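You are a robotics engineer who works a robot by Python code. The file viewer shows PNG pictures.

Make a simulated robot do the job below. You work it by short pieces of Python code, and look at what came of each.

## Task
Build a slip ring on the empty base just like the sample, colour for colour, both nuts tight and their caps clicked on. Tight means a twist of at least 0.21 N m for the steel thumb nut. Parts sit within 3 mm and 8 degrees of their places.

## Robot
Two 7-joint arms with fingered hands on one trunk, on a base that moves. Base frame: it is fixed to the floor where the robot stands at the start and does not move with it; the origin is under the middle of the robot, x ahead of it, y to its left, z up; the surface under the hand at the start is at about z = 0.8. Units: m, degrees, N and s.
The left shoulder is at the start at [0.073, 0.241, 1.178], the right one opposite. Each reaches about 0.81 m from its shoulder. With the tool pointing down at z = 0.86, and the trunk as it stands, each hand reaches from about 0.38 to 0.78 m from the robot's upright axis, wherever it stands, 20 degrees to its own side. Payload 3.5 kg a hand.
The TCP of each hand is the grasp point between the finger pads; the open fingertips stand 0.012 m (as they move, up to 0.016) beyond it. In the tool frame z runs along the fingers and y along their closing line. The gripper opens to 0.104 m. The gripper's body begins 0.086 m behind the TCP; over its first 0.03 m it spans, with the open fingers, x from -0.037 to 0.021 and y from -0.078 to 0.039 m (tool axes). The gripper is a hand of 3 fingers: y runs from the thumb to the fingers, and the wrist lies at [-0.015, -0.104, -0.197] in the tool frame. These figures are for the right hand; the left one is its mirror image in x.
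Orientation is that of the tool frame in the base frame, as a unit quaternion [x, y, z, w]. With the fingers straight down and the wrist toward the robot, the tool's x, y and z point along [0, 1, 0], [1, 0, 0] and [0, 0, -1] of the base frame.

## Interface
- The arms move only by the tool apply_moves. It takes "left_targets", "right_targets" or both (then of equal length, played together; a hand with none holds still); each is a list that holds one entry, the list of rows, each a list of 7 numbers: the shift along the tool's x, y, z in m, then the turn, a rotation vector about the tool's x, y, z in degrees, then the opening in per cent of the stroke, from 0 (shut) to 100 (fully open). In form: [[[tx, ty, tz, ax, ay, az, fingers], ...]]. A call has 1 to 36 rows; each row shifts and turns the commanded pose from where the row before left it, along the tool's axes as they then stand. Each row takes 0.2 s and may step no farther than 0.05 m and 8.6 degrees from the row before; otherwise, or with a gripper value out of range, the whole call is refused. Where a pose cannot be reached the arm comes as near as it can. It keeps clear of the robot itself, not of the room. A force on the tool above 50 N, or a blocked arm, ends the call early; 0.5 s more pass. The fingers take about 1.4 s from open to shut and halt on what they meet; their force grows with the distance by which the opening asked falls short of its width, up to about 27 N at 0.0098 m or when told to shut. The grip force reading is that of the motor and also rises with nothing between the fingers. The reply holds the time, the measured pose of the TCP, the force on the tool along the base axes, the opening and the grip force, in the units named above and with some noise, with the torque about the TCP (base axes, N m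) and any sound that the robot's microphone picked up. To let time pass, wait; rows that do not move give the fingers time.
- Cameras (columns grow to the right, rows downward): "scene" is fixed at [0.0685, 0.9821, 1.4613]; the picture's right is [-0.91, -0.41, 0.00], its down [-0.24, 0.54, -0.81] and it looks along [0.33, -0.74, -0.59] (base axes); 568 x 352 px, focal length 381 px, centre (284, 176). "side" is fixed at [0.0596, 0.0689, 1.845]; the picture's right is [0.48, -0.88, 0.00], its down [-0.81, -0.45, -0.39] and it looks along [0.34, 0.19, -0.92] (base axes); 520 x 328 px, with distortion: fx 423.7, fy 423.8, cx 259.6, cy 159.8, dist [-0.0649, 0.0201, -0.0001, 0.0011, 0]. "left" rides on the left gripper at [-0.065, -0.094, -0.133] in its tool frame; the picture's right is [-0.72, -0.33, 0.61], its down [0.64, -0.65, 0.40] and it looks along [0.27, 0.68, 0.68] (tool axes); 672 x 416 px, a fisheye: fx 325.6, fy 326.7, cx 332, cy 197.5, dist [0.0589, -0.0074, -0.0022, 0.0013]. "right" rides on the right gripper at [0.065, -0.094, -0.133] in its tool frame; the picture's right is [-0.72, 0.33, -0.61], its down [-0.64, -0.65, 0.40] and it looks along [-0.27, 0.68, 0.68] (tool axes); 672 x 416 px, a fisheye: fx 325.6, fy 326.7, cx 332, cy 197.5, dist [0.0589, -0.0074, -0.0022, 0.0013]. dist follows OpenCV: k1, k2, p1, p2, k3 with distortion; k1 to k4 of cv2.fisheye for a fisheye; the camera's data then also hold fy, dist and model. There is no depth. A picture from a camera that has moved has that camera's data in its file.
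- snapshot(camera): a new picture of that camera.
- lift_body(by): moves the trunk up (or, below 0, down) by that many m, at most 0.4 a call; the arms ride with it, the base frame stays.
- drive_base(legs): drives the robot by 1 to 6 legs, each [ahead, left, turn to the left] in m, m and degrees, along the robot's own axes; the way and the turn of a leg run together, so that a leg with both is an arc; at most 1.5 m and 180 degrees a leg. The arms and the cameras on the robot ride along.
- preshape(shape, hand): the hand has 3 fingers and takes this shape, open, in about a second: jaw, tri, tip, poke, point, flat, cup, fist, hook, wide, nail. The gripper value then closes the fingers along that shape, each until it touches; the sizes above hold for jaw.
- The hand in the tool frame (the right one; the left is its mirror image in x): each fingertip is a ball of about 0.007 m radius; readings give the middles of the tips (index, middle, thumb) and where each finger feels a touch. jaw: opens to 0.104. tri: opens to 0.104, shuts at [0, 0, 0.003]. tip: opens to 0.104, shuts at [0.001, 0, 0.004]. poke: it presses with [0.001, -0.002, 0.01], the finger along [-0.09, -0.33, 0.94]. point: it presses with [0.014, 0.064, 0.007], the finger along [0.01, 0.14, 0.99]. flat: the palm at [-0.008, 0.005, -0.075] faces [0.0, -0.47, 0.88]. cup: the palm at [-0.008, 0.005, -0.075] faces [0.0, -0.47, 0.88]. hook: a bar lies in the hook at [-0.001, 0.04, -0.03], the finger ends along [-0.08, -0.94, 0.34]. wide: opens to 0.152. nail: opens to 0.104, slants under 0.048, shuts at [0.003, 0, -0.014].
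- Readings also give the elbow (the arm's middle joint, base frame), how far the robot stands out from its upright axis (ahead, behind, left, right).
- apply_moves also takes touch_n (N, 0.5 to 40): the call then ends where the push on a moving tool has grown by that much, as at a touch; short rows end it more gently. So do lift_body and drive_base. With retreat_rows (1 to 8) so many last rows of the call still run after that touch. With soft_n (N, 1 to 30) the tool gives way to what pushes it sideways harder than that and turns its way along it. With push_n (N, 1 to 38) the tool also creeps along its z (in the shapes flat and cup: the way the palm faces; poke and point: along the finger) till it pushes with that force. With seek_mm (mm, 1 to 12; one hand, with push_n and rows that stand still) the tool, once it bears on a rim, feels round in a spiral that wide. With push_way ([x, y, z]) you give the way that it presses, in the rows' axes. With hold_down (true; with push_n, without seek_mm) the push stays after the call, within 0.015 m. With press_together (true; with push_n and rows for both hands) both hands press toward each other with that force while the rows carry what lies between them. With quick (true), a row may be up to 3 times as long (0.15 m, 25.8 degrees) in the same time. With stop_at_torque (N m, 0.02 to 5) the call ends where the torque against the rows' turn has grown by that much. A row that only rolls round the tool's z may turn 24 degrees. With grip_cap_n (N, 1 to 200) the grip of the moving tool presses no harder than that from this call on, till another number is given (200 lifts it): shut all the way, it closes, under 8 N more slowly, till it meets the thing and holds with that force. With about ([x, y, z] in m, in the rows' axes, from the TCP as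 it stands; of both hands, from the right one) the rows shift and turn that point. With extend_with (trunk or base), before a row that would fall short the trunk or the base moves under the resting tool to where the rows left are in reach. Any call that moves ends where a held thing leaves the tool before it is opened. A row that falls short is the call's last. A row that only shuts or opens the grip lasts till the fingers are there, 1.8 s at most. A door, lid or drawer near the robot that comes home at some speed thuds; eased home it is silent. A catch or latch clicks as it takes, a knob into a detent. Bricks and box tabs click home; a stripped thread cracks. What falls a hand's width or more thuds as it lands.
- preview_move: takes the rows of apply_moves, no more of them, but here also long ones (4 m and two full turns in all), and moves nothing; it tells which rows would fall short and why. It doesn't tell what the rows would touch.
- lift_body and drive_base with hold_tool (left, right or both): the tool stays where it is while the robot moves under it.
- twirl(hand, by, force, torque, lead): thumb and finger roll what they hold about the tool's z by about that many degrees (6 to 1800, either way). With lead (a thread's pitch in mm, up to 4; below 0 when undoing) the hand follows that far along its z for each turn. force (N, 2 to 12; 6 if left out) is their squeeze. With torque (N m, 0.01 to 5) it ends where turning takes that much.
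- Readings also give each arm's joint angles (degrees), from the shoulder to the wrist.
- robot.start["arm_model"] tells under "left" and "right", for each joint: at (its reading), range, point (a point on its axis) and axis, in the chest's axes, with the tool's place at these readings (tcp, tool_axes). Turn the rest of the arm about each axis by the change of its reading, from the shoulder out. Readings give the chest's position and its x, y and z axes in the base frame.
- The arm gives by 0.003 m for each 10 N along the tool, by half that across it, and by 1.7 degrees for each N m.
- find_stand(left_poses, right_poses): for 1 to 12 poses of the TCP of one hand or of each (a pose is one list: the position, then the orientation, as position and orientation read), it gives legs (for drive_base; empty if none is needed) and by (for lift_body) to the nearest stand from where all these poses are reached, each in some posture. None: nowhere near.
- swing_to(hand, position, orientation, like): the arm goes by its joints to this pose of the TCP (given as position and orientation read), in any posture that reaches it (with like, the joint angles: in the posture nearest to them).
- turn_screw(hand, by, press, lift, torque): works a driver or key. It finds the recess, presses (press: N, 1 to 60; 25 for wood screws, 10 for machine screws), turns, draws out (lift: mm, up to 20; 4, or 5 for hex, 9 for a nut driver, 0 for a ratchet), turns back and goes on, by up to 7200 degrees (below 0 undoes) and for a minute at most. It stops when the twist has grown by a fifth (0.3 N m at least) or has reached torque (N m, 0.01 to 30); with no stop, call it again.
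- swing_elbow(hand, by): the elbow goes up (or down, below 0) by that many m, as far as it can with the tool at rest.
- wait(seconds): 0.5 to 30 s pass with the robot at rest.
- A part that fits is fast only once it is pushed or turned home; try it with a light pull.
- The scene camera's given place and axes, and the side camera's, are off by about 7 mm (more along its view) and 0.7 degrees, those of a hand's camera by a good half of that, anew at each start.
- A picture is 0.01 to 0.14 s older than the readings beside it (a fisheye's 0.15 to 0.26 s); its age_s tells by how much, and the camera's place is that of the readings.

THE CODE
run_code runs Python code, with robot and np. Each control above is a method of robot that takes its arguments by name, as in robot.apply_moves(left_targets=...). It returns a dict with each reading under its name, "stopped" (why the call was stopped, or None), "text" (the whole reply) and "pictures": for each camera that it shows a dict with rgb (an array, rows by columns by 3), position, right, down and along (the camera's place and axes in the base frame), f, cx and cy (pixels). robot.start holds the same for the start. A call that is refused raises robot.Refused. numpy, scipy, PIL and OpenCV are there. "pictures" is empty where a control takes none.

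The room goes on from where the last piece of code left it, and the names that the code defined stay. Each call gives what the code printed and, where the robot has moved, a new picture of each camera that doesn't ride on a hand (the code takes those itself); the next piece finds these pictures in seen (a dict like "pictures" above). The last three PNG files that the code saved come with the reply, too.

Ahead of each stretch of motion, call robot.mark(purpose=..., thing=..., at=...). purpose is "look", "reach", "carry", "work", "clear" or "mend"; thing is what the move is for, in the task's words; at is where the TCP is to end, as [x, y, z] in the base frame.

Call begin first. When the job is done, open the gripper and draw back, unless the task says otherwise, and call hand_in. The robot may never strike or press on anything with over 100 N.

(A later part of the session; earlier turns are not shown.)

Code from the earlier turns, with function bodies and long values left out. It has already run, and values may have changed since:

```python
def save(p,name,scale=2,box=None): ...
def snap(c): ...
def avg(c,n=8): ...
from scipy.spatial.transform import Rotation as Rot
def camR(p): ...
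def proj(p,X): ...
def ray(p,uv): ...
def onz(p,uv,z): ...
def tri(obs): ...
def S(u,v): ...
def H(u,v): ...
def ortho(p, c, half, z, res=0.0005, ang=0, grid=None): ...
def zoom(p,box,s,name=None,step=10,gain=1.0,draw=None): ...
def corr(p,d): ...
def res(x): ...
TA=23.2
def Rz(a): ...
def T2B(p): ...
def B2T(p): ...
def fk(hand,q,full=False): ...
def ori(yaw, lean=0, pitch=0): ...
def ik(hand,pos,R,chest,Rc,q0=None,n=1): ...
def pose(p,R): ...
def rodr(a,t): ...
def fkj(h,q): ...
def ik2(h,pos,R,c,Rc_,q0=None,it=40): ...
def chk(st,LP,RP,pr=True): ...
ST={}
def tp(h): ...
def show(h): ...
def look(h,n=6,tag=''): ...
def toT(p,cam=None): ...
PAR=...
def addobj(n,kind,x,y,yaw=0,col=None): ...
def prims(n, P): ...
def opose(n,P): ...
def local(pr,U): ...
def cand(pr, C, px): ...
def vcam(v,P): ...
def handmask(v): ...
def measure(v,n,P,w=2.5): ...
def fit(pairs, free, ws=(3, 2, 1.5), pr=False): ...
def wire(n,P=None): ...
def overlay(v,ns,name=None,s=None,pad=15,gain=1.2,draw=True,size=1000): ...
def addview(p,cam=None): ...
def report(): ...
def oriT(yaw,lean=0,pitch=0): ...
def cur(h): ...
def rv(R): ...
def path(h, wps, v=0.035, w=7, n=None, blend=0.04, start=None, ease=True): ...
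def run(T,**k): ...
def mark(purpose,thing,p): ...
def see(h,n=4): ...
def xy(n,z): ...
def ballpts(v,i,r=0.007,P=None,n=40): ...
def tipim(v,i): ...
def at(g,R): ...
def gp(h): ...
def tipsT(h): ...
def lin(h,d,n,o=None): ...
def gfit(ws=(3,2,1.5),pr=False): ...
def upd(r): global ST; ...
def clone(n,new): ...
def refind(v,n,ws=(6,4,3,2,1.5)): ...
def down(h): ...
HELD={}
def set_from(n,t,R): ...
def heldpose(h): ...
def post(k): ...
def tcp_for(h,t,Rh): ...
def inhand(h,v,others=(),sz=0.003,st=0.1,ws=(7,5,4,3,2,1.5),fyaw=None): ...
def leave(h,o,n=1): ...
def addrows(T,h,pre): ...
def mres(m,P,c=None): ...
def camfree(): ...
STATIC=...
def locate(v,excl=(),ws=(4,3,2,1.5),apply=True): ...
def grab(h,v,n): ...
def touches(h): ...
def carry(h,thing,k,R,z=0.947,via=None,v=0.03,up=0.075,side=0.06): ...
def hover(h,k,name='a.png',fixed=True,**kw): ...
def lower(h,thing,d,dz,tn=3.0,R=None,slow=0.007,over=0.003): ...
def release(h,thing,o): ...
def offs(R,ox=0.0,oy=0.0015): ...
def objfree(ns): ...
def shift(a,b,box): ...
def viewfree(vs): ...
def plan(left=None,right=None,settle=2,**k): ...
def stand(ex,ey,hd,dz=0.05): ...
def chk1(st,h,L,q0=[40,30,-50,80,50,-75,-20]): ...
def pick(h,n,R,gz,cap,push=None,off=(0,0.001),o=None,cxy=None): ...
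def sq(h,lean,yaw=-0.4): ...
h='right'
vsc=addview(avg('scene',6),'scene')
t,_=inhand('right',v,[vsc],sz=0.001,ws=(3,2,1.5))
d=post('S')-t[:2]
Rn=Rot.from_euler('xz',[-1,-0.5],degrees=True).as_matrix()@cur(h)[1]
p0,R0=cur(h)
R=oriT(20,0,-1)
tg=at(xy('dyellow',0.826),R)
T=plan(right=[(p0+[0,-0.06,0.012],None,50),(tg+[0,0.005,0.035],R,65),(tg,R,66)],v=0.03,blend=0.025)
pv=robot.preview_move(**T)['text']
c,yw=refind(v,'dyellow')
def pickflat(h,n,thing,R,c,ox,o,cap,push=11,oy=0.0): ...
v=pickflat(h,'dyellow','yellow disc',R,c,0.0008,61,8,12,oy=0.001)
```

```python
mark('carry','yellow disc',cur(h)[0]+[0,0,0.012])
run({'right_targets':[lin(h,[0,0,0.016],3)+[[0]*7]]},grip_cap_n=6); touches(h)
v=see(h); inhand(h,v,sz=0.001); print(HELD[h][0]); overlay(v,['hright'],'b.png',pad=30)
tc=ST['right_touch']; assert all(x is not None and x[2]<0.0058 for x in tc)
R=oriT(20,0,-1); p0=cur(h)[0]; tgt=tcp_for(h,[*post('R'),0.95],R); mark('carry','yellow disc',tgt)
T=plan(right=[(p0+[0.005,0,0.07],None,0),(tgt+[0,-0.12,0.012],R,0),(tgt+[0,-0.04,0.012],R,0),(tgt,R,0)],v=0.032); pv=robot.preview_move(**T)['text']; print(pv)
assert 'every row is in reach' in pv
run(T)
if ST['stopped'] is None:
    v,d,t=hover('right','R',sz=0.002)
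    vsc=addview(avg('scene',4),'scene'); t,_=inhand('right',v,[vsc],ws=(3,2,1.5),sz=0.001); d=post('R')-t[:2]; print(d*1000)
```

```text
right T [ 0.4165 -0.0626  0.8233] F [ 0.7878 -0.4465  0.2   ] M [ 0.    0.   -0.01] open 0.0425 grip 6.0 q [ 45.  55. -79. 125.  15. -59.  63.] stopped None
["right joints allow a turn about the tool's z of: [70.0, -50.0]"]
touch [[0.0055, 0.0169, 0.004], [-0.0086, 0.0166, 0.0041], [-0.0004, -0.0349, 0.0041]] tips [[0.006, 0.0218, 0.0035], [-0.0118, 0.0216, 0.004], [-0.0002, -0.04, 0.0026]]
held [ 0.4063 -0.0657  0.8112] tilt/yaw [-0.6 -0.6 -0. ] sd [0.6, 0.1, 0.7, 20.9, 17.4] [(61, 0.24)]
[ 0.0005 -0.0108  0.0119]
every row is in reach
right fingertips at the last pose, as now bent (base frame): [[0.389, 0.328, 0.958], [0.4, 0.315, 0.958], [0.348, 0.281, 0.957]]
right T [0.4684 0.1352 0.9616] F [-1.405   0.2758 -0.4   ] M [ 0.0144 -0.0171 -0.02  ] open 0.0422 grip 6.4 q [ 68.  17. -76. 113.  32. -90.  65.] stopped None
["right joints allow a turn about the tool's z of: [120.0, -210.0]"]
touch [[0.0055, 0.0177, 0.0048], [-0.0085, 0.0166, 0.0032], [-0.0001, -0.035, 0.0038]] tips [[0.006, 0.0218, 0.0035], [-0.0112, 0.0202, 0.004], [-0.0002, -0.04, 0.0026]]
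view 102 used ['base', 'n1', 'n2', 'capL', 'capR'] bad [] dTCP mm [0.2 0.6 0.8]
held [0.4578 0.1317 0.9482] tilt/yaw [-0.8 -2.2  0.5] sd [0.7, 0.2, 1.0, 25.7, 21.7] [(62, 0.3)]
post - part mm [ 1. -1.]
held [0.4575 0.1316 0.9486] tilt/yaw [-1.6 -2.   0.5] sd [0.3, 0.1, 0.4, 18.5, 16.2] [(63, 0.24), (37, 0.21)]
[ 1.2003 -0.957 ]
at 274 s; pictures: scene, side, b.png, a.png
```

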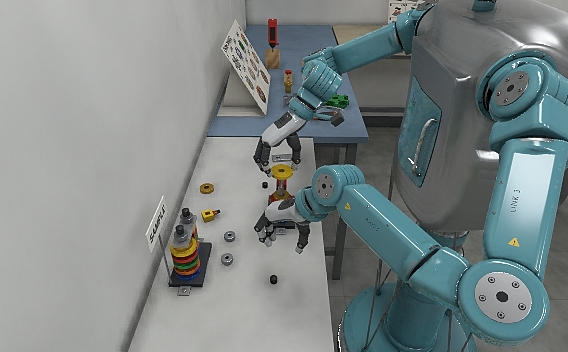

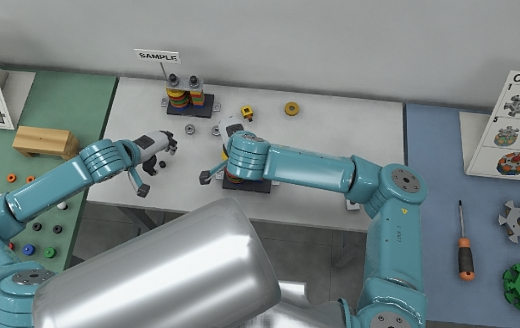

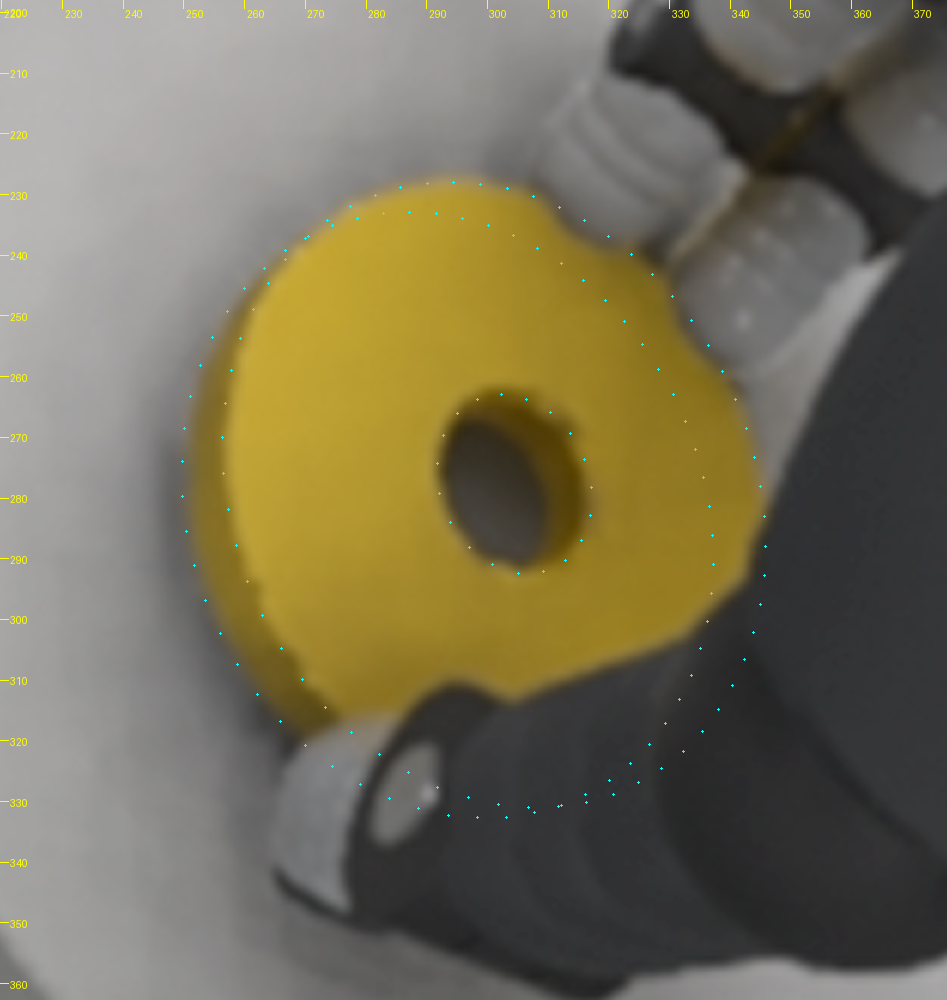

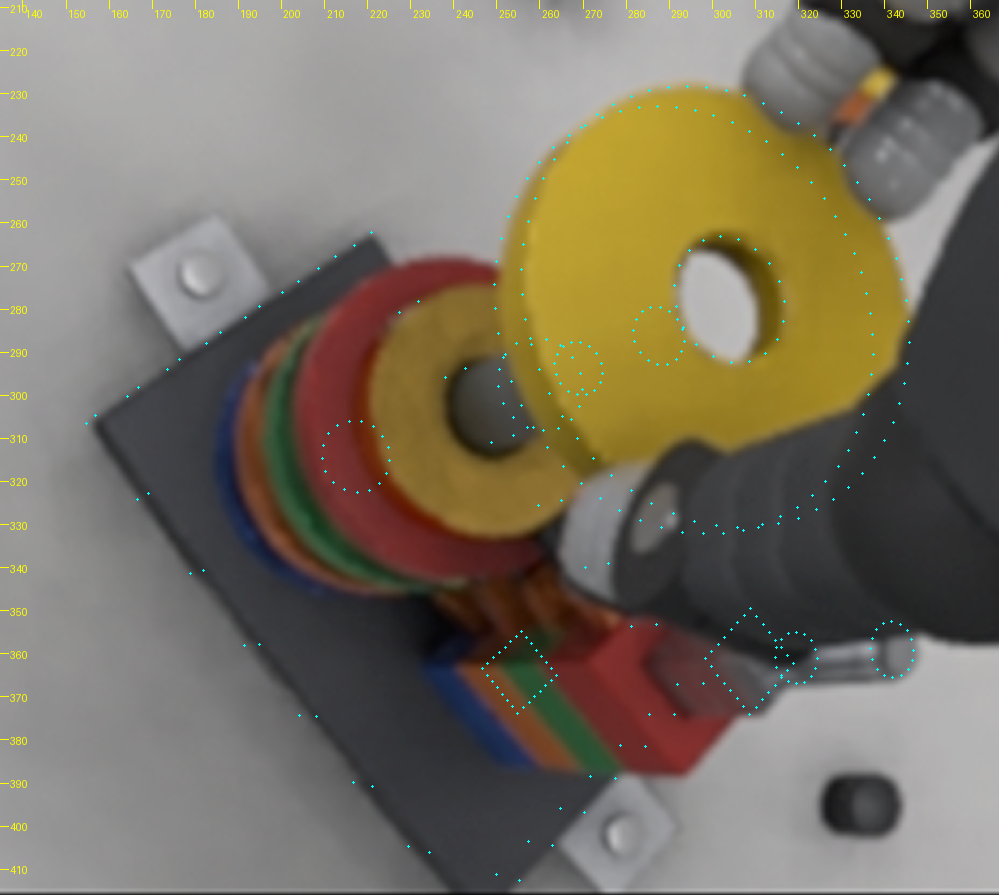

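```python
lower('right','yellow disc',d,t[2]-0.8845,tn=4)
vl=see('left'); zoom(vl,(380,0,672,200),4,'b.png')
LR=[([.674,.004,.812],ori(75,0)),([.6495,.127,.815],ori(116,20)),([.6495,.127,.815],ori(116,15)),([.458,.0766,.962],ori(0,18)),([.458,.0766,.9],ori(0,18)),([.458,.104,.96],ori(0,0)),([.458,.131,.96],ori(30,0)),([.445,-.165,.812],ori(98,0)),([.507,-.012,.812],ori(30,0)),([.458,.0766,.95],ori(30,0))]
LL=[([.581,.2755,.815],ori(-10,0)),([.5835,.202,.815],ori(-15,0)),([.472,.332,.815],ori(-15,0)),([.458,.131,.957],ori(-25,0)),([.458,.0766,.95],ori(-25,0))]
for st in [(0.045,0.08,15,0.05),(0.05,0.09,15,0.05),(0.04,0.08,18,0.05)]:
    chk1(st,'right',LR,[70,30,-80,110,40,-75,60]); chk1(st,'left',LL,[30,25,-35,110,35,-70,30])
```

```text
right T [0.4688 0.1341 0.8953] F [0.0394 0.0919 1.8   ] M [-0.0184  0.0079  0.03  ] open 0.0427 grip 5.4 q [ 62.  18. -81. 108.  24. -82.  66.] stopped None
["right joints allow a turn about the tool's z of: [50.0, -170.0]"]
touch [[0.0043, 0.0167, 0.0037], [-0.0084, 0.0162, 0.0041], [-0.0006, -0.0349, 0.0033]] tips [[0.006, 0.0218, 0.0035], [-0.0112, 0.0202, 0.004], [-0.0019, -0.0403, 0.0034]]
part at [0.4577 0.1299 0.8815]
(0.045, 0.08, 15, 0.05)  51/4 w0.66 |  44/2 w0.65 |  38/4 w0.66 |  21/4 w0.35 |  19/6 w0.35 |  14/4 w0.35 |  14/4 w0.38 |  39/4 w0.47 |  24/4 w0.42 |   7/4 w0.38
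(0.045, 0.08, 15, 0.05)  37/2 w0.48 |  29/2 w0.49 |  39/4 w0.37 |  29/6 w0.37 |  27/2 w0.37
(0.05, 0.09, 15, 0.05)  54/4 w0.66 |  47/2 w0.65 |  43/2 w0.66 |  18/4 w0.35 |  19/6 w0.35 |  12/4 w0.35 |  12/4 w0.38 |  39/4 w0.47 |  23/4 w0.42 |   5/4 w0.38
(0.05, 0.09, 15, 0.05)  36/2 w0.48 |  29/2 w0.49 |  37/4 w0.37 |  28/6 w0.37 |  26/2 w0.37
(0.04, 0.08, 18, 0.05)  55/4 w0.66 |  50/2 w0.65 |  43/4 w0.66 |  19/4 w0.35 |  19/6 w0.35 |  12/4 w0.35 |  12/4 w0.38 |  38/4 w0.47 |  23/4 w0.42 |   5/4 w0.38
(0.04, 0.08, 18, 0.05)  32/2 w0.48 |  25/2 w0.49 |  43/4 w0.37 |  31/6 w0.37 |  24/2 w0.37
at 278 s; pictures: scene, side, b.png
```

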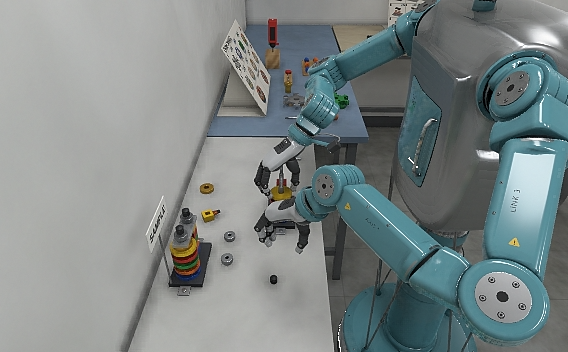

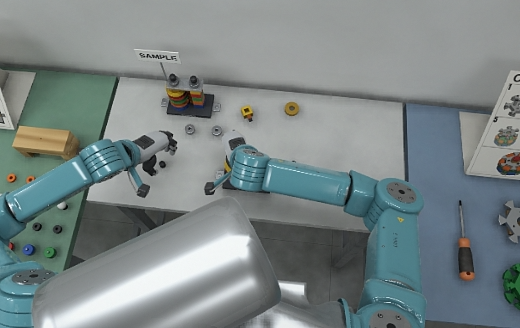

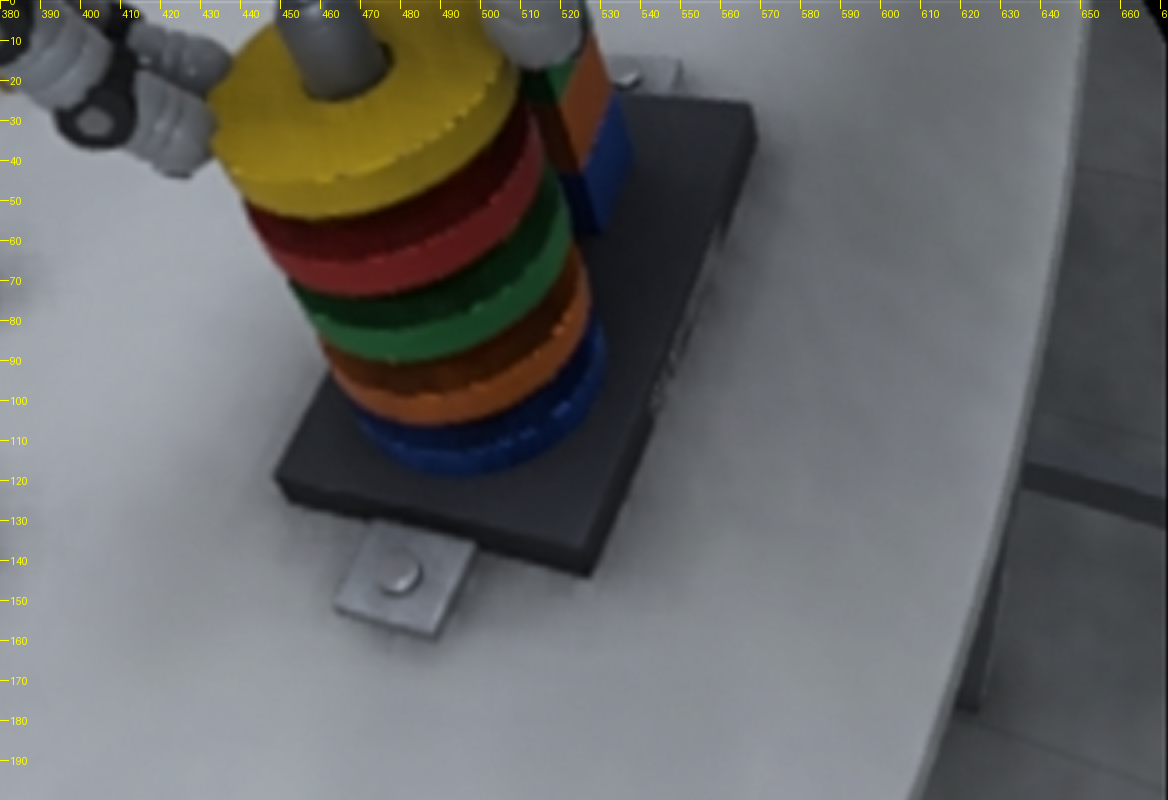

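```python
release('right','yellow disc',74)
p0,R0=cur(h); R=oriT(60,0); tg=np.array([0.59,0.01,0.92]); mark('reach','brass ring',at(xy('r3',0.828),R))
T=plan(right=[(p0+[0,0,0.075],None,66),(np.array([0.53,0.07,0.965]),oriT(35,0),56),(tg,R,52)],v=0.034,blend=0.02,settle=0); pv=robot.preview_move(**T)['text']; print(pv)
assert 'every row is in reach' in pv
run(T)
def drive_to(ex,ey,hd,**k):
    x,y,a=ST['robot x, y, heading']; d=T2B([ex,ey,0])-[x,y,0]; th=TA+hd-a
    vv=Rz(-a-th/2)@d*(1/np.sinc(np.radians(th/2)/np.pi))
    r=upd(robot.drive_base(legs=[[float(vv[0]),float(vv[1]),float(th)]],**k)); print(r['stopped'],B2T(list(r['robot x, y, heading'][:2])+[0]),r['robot x, y, heading'][2]-TA); show('left'); show('right')
drive_to(0.043,0.076,15,hold_tool='both')
R=oriT(75,0); tg=at(xy('r3',0.828),R)
T=plan(right=[(tg+[-0.005,0,0.035],R,52),(tg,R,52)],v=0.026,blend=0.025); pv=robot.preview_move(**T)['text']; print(pv)
```

```text
right T [0.4688 0.1337 0.8954] F [ 0.0394  0.0919 -0.3   ] M [ 0.0079  0.0184 -0.02  ] open 0.0791 grip 0.0 q [ 62.  18. -81. 108.  24. -82.  66.] stopped None
["right joints allow a turn about the tool's z of: [50.0, -170.0]"]
every row is in reach
right fingertips at the last pose, as now bent (base frame): [[0.538, 0.288, 0.915], [0.555, 0.286, 0.915], [0.534, 0.196, 0.916]]
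right T [0.5899 0.012  0.9203] F [ 0.3414  0.2889 -0.4   ] M [0.0171 0.0144 0.01  ] open 0.0542 grip 0.1 q [ 71.  31. -71.  79.  80. -56. -20.] stopped None
["right joints allow a turn about the tool's z of: [160.0, -50.0]"]
None [0.0459 0.0752 0.    ] 14.900000000000002
left T [0.4531 0.3096 0.8921] F [0.7485 0.2232 0.1   ] M [-0.0171 -0.0144  0.03  ] open 0.0483 grip 0.1 q [ 43.  41. -53. 116.  43. -67.  19.] stopped None
right T [0.5894 0.0128 0.9201] F [-0.4858  0.6434 -0.4   ] M [ 0.0053 -0.0131 -0.03  ] open 0.0547 grip 0.0 q [ 65.  54. -70. 103.  71. -51.   1.] stopped None
every row is in reach
right fingertips at the last pose, as now bent (base frame): [[0.608, 0.302, 0.828], [0.625, 0.305, 0.828], [0.624, 0.235, 0.829]]
at 284 s; pictures: scene, side
```

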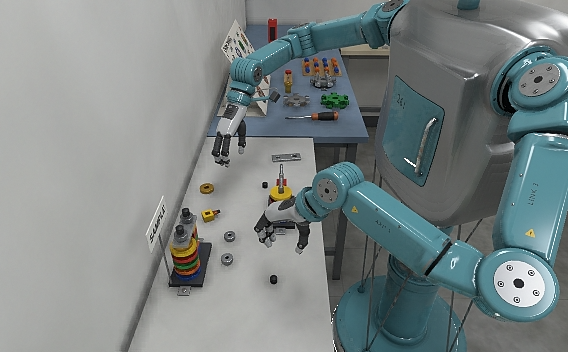

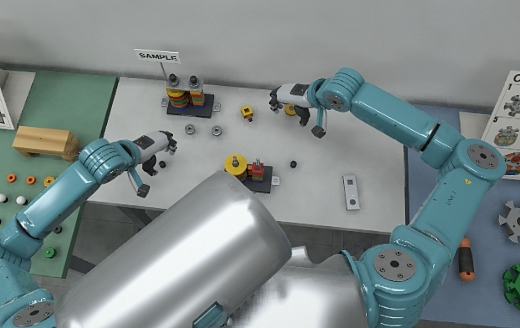

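```python
R=oriT(78,2,-0.5); tg=at(xy('r3',0.826),R)
T=plan(right=[(tg+[-0.005,0,0.035],R,52),(tg,R,52)],v=0.026,blend=0.025); run(T)
v=see(h); locate(v,['r3']); c,yw=refind(v,'r3'); print(gp(h))
zoom(v,(0,0,672,416),2,'a.png',draw=[proj(vcam(v,PAR),wire(n)) for n in STATIC])
```

```text
right T [0.6748 0.0044 0.8319] F [0.7091 0.1313 0.4   ] M [-0.0039 -0.0092 -0.02  ] open 0.0547 grip 0.0 q [ 63.  35. -66.  56.  96. -53. -59.] stopped None
["right joints allow a turn about the tool's z of: [160.0, -20.0]"]
view 105 used ['n2', 'by'] bad [] dTCP mm [-0.5  0.7  0.4]
r3 seen at [0.6745 0.0037] shift mm [ 0.5 -0.3] yaw 0.0 n 80 res 0.22
[0.6745 0.0051 0.8278]
at 287 s; pictures: scene, side, a.png
```

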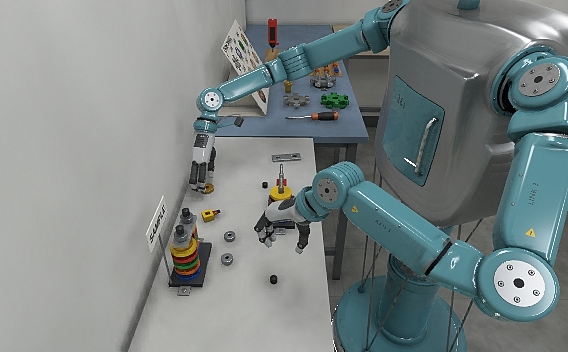

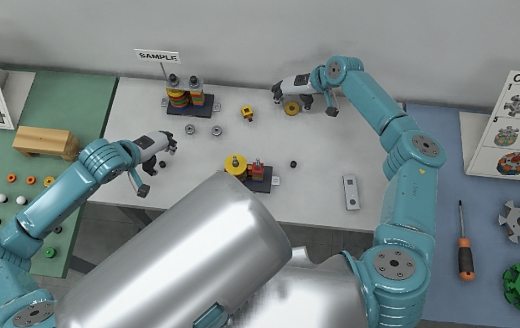

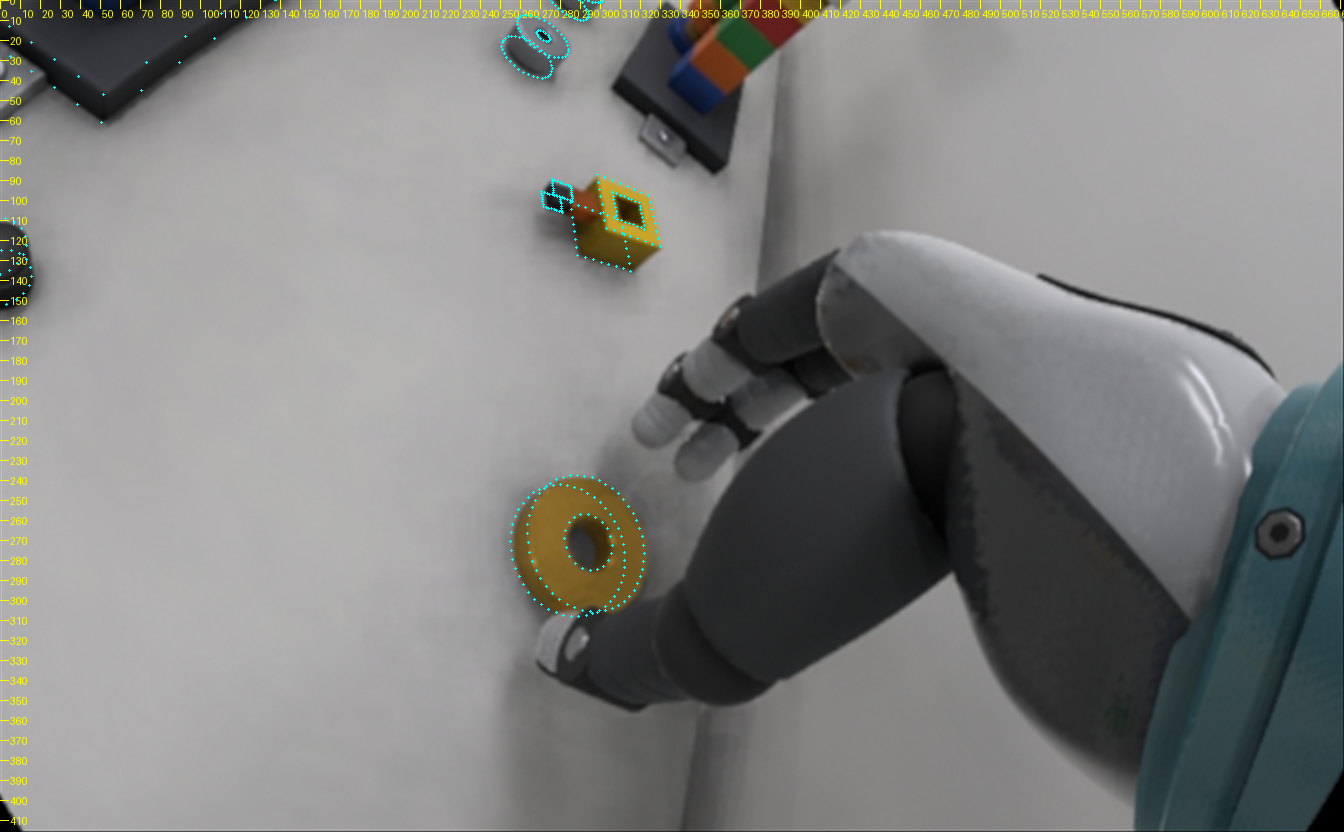

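```python
v=pickflat(h,'r3','brass ring',R,c,0.001,48,8,8,oy=0.001); overlay(v,['hright'],'b.png',pad=30)
assert ST['right_gripper_force']>5 and all(x is not None for x in ST['right_touch'])
R=oriT(25,2,-0.5); p0=cur(h)[0]; tgt=tcp_for(h,[*post('R'),0.951],R); mark('carry','brass ring',tgt)
T=plan(right=[(p0+[-0.012,0.003,0.06],None,0),(tgt+[0.06,-0.03,0.014],R,0),(tgt,R,0)],v=0.032); pv=robot.preview_move(**T)['text']; print(pv)
assert 'every row is in reach' in pv
run(T)
if ST['stopped'] is None:
    v,d,t=hover('right','R',sz=0.002)
    vsc=addview(avg('scene',4),'scene'); t,_=inhand('right',v,[vsc],ws=(3,2,1.5),sz=0.001); d=post('R')-t[:2]; print(d*1000)
```

```text
shift [ -0.7  -0.2 -19.8]
right T [0.674  0.0035 0.8122] F [-0.3545 -0.0656  2.2   ] M [-0.0735  0.0315 -0.02  ] open 0.0504 grip 0.0 q [ 61.  33. -65.  53.  97. -52. -62.] stopped None
["right joints allow a turn about the tool's z of: [20.0, -20.0]"]
right T [0.6747 0.0048 0.8121] F [-0.998 -1.313  9.2  ] M [-0.2258  0.1077  0.01  ] open 0.0299 grip 8.2 q [ 62.  33. -65.  52.  97. -52. -62.] stopped None
["right joints allow a turn about the tool's z of: [20.0, -20.0]"]
touch [[0.0073, 0.0167, 0.0065], [-0.0098, 0.0138, 0.0038], [0.0014, -0.0282, 0.0081]] tips [[0.0059, 0.0196, 0.0048], [-0.0111, 0.0187, 0.004], [0.0004, -0.0288, 0.0031]]
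[[ 0.6732  0.0252  0.8073]
 [ 0.6896  0.0208  0.8087]
 [ 0.6686 -0.0233  0.8087]]
view 106 used ['by'] bad [] dTCP mm [-0.6  0.6  0.4]
G [0.6743 0.0054 0.808 ]
r3 seen at [ 0.6736 -0.0021] shift mm [-0.4 -6.1] yaw 0.0 n 51 res 0.49
in hand [-0.0006 -0.0076  0.0118]
every row is in reach
right fingertips at the last pose, as now bent (base frame): [[0.383, 0.324, 0.954], [0.396, 0.313, 0.955], [0.356, 0.284, 0.955]]
right T [0.4647 0.1342 0.9581] F [ 0.7353 -1.0767 -0.6   ] M [-0.0013  0.0223 -0.02  ] open 0.0301 grip 7.8 q [  65.   27.  -74.  126.   29. -100.   73.] stopped None
["right joints allow a turn about the tool's z of: [90.0, -240.0]"]
touch [[0.0049, 0.0146, 0.0044], [-0.01, 0.0161, 0.0039], [0.0002, -0.023, 0.0032]] tips [[0.006, 0.0199, 0.0041], [-0.0115, 0.0194, 0.0034], [0.0014, -0.0283, 0.0031]]
view 107 used ['base', 'n1', 'n2', 'capL', 'capR'] bad [] dTCP mm [-0.   0.4  0.1]
held [0.4602 0.1293 0.9467] tilt/yaw [ -0.9  -0.2 -53.3] sd [1.2, 0.2, 1.4, 33.6, 28.3] [(36, 0.12)]
post - part mm [-1.5  1.4]
held [0.4608 0.1292 0.9461] tilt/yaw [ -1.1  -0.6 -53.3] sd [0.5, 0.2, 0.5, 28.8, 23.0] [(36, 0.17), (30, 0.28)]
[-2.0382  1.4935]
at 294 s; pictures: scene, side, b.png, a.png
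```

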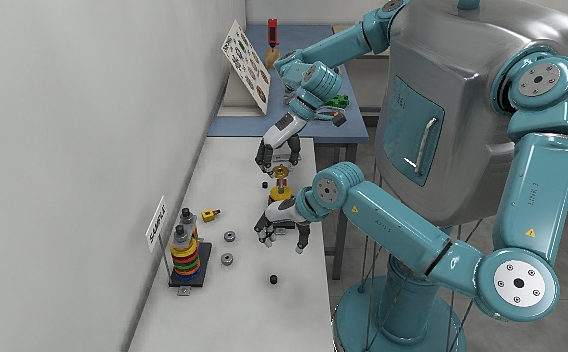

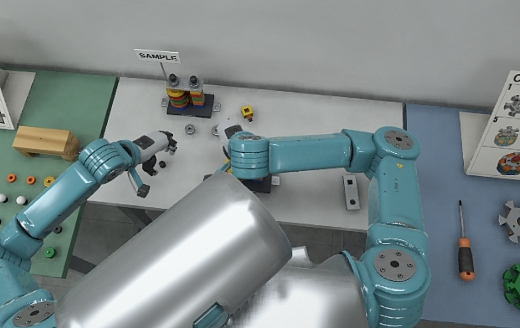

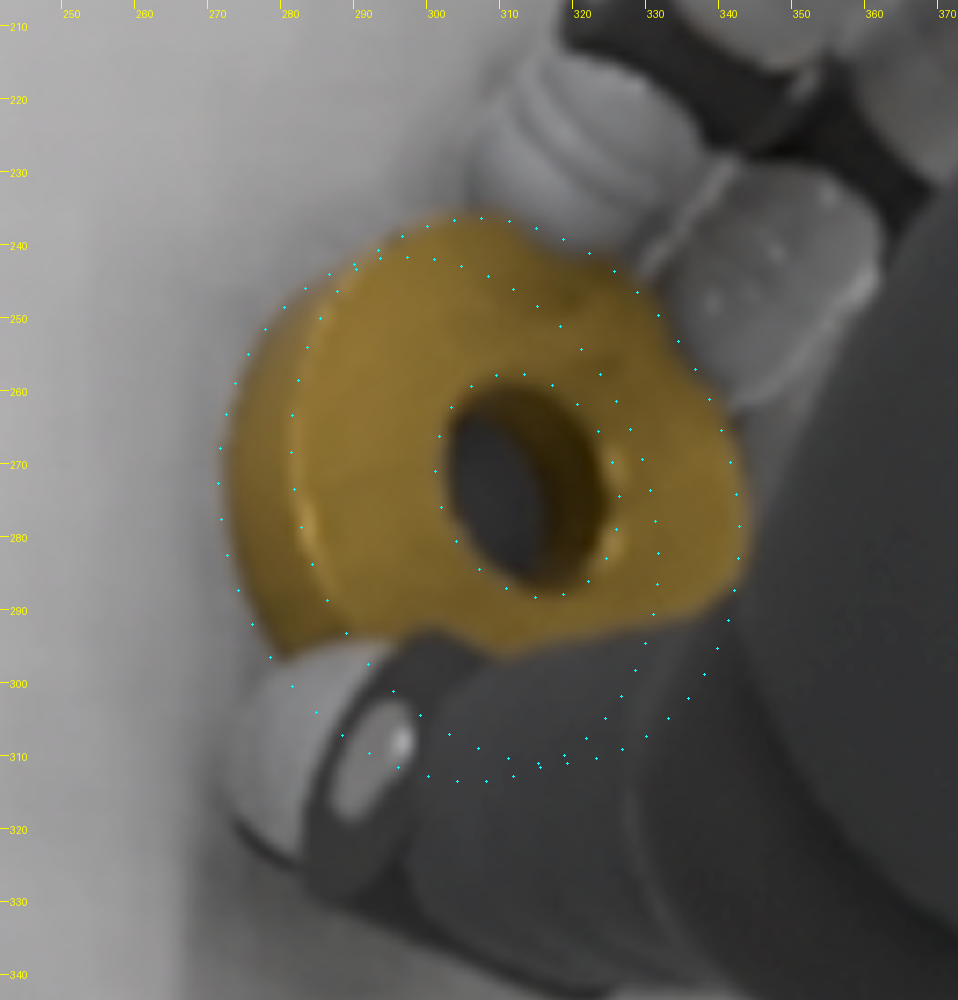

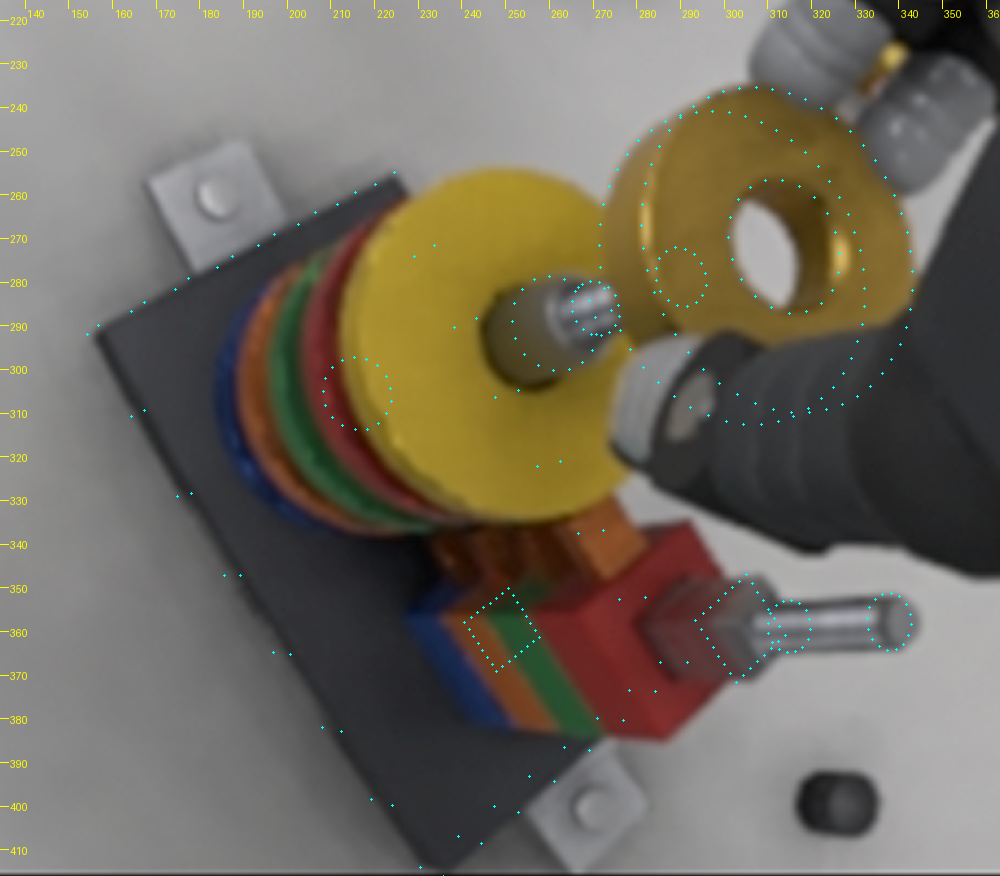

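```python
lower('right','brass ring',d+[0.0003,0],t[2]-0.8925,tn=4)
z=heldpose(h)[0][2]; assert abs(z-0.892)<0.003
release('right','brass ring',52)
p0,R0=cur(h); R=oriT(116,17); tg=at(xy('by',0.833),R); mark('reach','yellow brush block',tg)
T=plan(right=[(p0+[0,0,0.062],None,50),(np.array([0.56,0.12,0.955]),oriT(70,10),46),(tg+[-0.01,0,0.04],R,42),(tg,R,42)],v=0.034,blend=0.02); pv=robot.preview_move(**T)['text']; print(pv)
assert 'every row is in reach' in pv
run(T); v=see(h); locate(v,['by']); c,yw=refind(v,'by'); print(gp(h))
zoom(v,(0,0,450,416),2.6,'a.png',draw=[proj(vcam(v,PAR),wire(n)) for n in STATIC])
vl=see('left'); zoom(vl,(380,0,672,200),4,'b.png')
```

```text
right T [0.4636 0.1352 0.9037] F [-1.2606 -1.4181  2.3   ] M [-0.0368  0.0158 -0.01  ] open 0.0301 grip 8.2 q [ 60.  27. -80. 122.  22. -93.  74.] stopped None
["right joints allow a turn about the tool's z of: [30.0, -240.0]"]
touch [[0.005, 0.014, 0.0042], [-0.0105, 0.0137, 0.0034], [-0.0002, -0.0234, 0.0035]] tips [[0.0059, 0.0195, 0.0036], [-0.011, 0.0196, 0.0038], [0.0014, -0.0283, 0.0031]]
part at [0.4597 0.1297 0.8916]
right T [0.4639 0.1351 0.9025] F [-0.4858  0.6434 -0.5   ] M [ 0.0525  0.021  -0.03  ] open 0.0552 grip 0.0 q [ 60.  27. -80. 122.  22. -92.  74.] stopped None
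["right joints allow a turn about the tool's z of: [30.0, -240.0]"]
every row is in reach
right fingertips at the last pose, as now bent (base frame): [[0.518, 0.391, 0.832], [0.527, 0.404, 0.837], [0.574, 0.349, 0.835]]
right T [0.6494 0.1268 0.8392] F [-0.3151  0.0263 -0.6   ] M [-0.0302 -0.0197  0.01  ] open 0.0447 grip 0.0 q [ 68.  20. -71.  49. 101. -58. -94.] stopped None
["right joints allow a turn about the tool's z of: [30.0, -20.0]"]
view 109 used ['n1', 'n2', 'capL'] bad [] dTCP mm [-1.9 -0.5 -0.7]
by seen at [0.6502 0.1259] shift mm [ 0.6 -1.2] yaw 116.1 n 99 res 0.18
[0.6487 0.1269 0.8342]
at 304 s; pictures: scene, side, a.png, b.png
```

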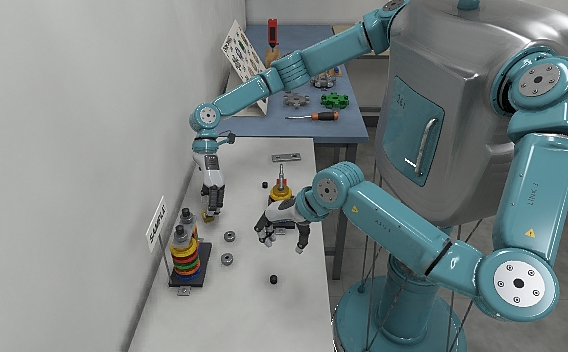

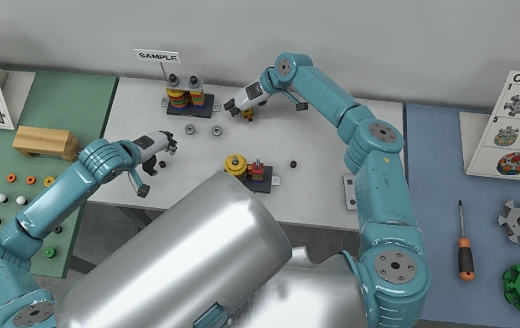

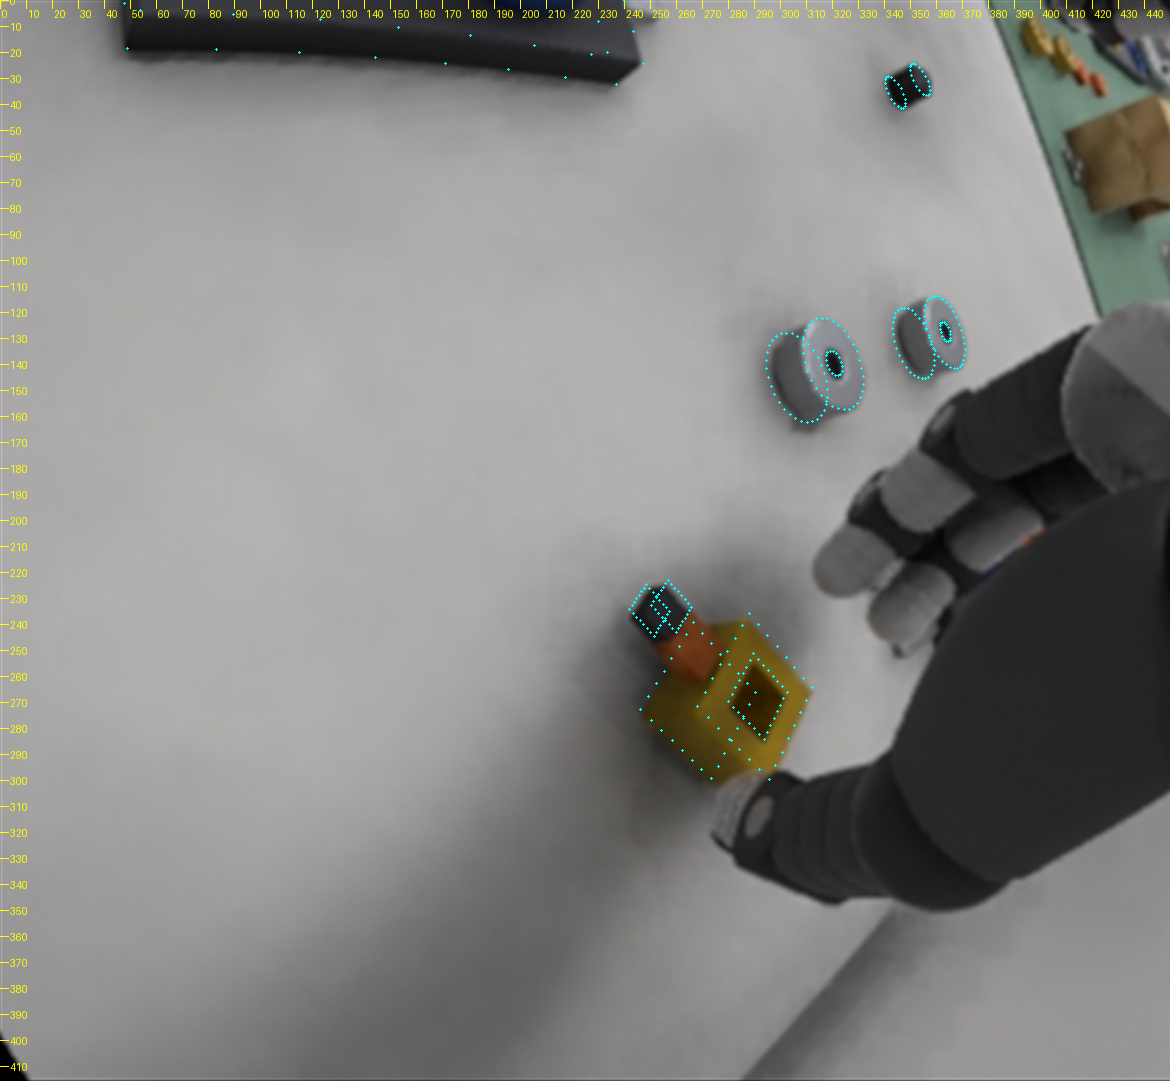

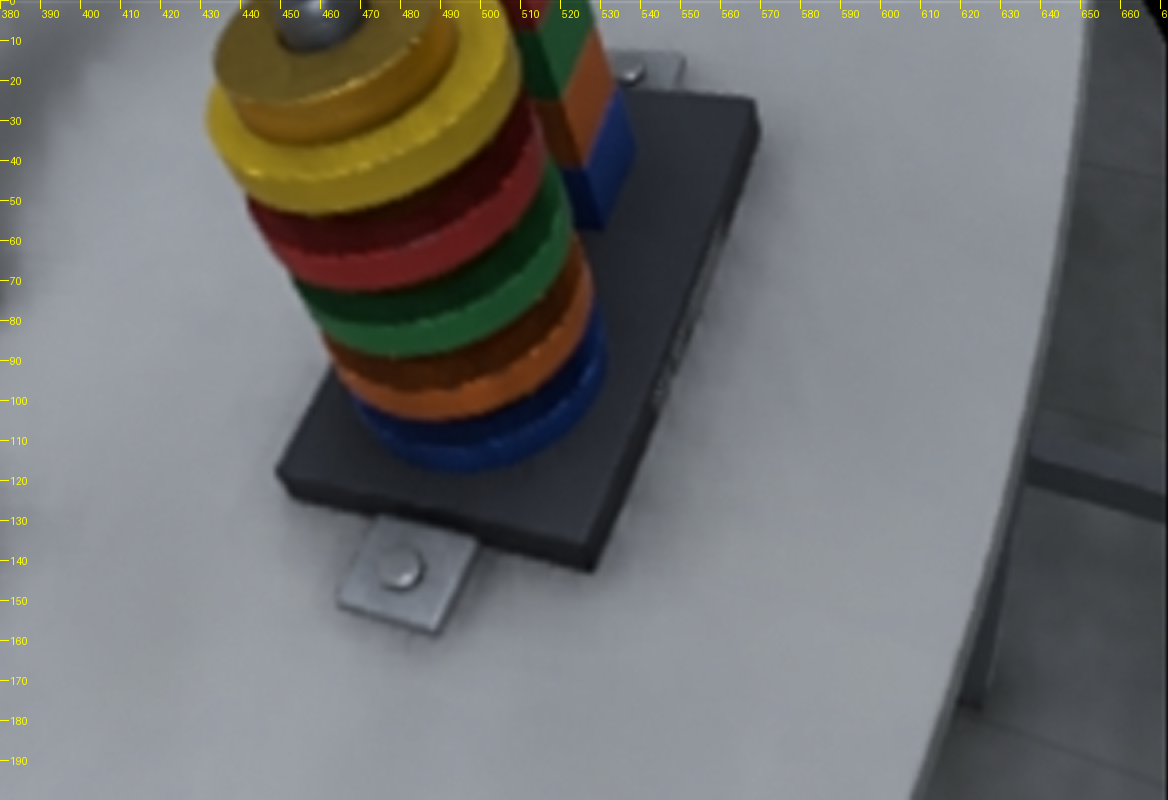

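```python
import inspect
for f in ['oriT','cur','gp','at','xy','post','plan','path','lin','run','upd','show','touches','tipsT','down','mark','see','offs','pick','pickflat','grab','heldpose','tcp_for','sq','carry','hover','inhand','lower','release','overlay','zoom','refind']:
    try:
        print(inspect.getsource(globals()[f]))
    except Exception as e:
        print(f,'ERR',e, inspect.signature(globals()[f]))
show('right'); show('left')
```

```text
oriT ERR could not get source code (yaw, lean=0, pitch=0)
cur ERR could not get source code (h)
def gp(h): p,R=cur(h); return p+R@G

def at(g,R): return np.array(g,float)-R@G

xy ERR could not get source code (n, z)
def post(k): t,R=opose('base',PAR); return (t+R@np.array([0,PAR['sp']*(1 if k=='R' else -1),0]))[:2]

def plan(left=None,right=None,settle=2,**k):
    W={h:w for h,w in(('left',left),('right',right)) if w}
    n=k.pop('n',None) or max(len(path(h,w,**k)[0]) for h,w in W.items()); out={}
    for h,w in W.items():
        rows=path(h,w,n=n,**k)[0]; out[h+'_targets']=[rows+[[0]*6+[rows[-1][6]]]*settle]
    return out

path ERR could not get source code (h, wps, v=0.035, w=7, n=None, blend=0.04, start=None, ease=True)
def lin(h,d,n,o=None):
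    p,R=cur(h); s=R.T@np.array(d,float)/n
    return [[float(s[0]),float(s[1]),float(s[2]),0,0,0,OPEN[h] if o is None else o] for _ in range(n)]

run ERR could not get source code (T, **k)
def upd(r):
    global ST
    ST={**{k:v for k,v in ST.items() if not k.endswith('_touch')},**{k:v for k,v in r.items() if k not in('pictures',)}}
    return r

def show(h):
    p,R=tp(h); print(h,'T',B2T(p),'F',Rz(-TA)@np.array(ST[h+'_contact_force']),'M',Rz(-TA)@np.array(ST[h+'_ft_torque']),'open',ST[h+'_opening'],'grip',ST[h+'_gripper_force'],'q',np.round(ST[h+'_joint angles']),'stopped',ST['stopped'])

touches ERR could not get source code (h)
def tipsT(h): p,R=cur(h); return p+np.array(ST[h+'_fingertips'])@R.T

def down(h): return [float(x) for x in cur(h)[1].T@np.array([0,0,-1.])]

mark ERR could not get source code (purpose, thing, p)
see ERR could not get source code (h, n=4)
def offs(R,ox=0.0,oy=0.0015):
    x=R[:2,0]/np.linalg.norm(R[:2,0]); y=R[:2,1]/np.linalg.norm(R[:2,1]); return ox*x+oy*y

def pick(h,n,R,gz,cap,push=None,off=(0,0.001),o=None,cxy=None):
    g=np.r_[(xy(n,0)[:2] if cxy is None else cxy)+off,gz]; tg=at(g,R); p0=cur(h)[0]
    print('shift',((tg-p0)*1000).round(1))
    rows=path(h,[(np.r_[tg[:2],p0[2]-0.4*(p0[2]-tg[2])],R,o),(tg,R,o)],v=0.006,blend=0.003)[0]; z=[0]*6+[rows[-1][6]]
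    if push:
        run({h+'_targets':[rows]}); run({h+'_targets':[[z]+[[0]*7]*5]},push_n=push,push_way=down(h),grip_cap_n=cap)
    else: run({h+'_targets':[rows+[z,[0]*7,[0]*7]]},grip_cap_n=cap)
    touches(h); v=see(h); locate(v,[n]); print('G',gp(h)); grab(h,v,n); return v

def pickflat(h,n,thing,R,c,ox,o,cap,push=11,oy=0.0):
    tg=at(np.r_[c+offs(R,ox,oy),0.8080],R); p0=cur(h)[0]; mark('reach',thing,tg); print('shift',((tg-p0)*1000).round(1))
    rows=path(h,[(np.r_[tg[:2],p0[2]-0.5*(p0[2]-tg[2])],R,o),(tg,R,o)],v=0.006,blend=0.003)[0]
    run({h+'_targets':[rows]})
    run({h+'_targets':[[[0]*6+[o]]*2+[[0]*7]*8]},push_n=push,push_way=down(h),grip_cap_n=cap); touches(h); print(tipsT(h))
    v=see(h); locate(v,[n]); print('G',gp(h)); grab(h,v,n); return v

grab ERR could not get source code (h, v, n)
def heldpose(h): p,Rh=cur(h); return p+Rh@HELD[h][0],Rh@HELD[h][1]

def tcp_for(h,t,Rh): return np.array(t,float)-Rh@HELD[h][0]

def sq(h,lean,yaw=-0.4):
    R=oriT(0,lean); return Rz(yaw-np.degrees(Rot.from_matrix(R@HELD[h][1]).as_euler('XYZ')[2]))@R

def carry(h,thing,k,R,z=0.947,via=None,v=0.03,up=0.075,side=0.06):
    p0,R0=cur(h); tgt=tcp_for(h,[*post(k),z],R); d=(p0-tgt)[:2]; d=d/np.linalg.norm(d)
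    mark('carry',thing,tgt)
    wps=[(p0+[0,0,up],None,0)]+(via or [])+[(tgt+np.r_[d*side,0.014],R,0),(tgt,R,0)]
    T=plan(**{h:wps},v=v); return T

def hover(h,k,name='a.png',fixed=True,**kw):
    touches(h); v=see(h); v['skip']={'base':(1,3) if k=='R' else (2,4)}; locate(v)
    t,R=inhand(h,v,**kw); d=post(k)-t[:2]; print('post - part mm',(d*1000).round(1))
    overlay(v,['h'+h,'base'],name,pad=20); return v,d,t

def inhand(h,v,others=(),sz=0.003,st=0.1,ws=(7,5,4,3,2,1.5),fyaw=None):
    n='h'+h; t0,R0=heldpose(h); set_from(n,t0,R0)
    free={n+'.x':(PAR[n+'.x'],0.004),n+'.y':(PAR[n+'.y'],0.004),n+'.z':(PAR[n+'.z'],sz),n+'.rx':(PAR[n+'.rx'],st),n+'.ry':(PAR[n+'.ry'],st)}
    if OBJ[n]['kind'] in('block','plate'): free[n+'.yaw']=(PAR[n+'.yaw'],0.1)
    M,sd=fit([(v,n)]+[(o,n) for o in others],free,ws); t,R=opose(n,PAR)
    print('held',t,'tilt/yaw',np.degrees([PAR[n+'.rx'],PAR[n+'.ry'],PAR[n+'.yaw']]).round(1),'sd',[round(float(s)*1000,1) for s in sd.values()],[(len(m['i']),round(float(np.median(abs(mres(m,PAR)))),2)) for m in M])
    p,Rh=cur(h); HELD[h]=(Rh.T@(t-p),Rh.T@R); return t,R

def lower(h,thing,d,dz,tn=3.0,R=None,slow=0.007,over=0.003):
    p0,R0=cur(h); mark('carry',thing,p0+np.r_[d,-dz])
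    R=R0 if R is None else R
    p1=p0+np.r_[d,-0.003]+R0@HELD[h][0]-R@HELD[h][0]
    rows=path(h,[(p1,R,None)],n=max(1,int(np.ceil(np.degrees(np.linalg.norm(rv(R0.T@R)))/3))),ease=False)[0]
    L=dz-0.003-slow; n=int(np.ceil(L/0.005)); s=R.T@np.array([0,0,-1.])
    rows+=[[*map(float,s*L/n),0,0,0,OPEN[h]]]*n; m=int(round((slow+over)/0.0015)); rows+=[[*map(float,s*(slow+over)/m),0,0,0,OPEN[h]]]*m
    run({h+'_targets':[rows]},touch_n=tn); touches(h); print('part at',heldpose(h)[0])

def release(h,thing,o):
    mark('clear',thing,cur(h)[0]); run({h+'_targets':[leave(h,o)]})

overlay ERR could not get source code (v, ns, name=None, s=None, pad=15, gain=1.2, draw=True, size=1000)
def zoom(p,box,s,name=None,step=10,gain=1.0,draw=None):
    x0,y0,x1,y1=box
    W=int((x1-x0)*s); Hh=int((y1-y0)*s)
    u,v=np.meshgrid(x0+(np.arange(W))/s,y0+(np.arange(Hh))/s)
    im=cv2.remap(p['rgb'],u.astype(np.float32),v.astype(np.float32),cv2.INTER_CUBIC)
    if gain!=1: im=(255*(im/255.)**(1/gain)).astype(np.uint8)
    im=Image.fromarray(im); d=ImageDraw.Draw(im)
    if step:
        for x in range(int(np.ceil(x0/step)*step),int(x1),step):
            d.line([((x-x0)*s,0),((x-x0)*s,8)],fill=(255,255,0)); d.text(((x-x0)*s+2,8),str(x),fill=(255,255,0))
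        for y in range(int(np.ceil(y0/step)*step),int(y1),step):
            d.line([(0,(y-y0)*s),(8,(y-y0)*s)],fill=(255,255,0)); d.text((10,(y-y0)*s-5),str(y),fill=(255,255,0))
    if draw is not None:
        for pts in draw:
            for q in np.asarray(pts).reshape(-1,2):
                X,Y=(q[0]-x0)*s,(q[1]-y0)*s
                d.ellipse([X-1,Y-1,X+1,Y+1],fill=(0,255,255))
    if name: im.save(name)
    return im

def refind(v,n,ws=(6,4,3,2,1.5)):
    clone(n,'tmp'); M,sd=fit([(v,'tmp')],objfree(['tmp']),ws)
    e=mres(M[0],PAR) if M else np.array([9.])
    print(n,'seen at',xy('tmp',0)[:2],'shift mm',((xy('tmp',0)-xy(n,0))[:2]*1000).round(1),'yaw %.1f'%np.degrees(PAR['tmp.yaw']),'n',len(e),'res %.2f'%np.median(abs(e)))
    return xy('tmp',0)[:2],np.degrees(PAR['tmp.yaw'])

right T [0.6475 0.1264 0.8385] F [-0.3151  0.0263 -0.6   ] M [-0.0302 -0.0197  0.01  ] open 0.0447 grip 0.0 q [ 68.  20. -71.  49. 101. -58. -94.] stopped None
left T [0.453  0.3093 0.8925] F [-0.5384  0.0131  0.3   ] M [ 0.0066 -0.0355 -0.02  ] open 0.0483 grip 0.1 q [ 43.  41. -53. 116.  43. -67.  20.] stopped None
at 304 s; pictures: none, as the robot has not moved
```

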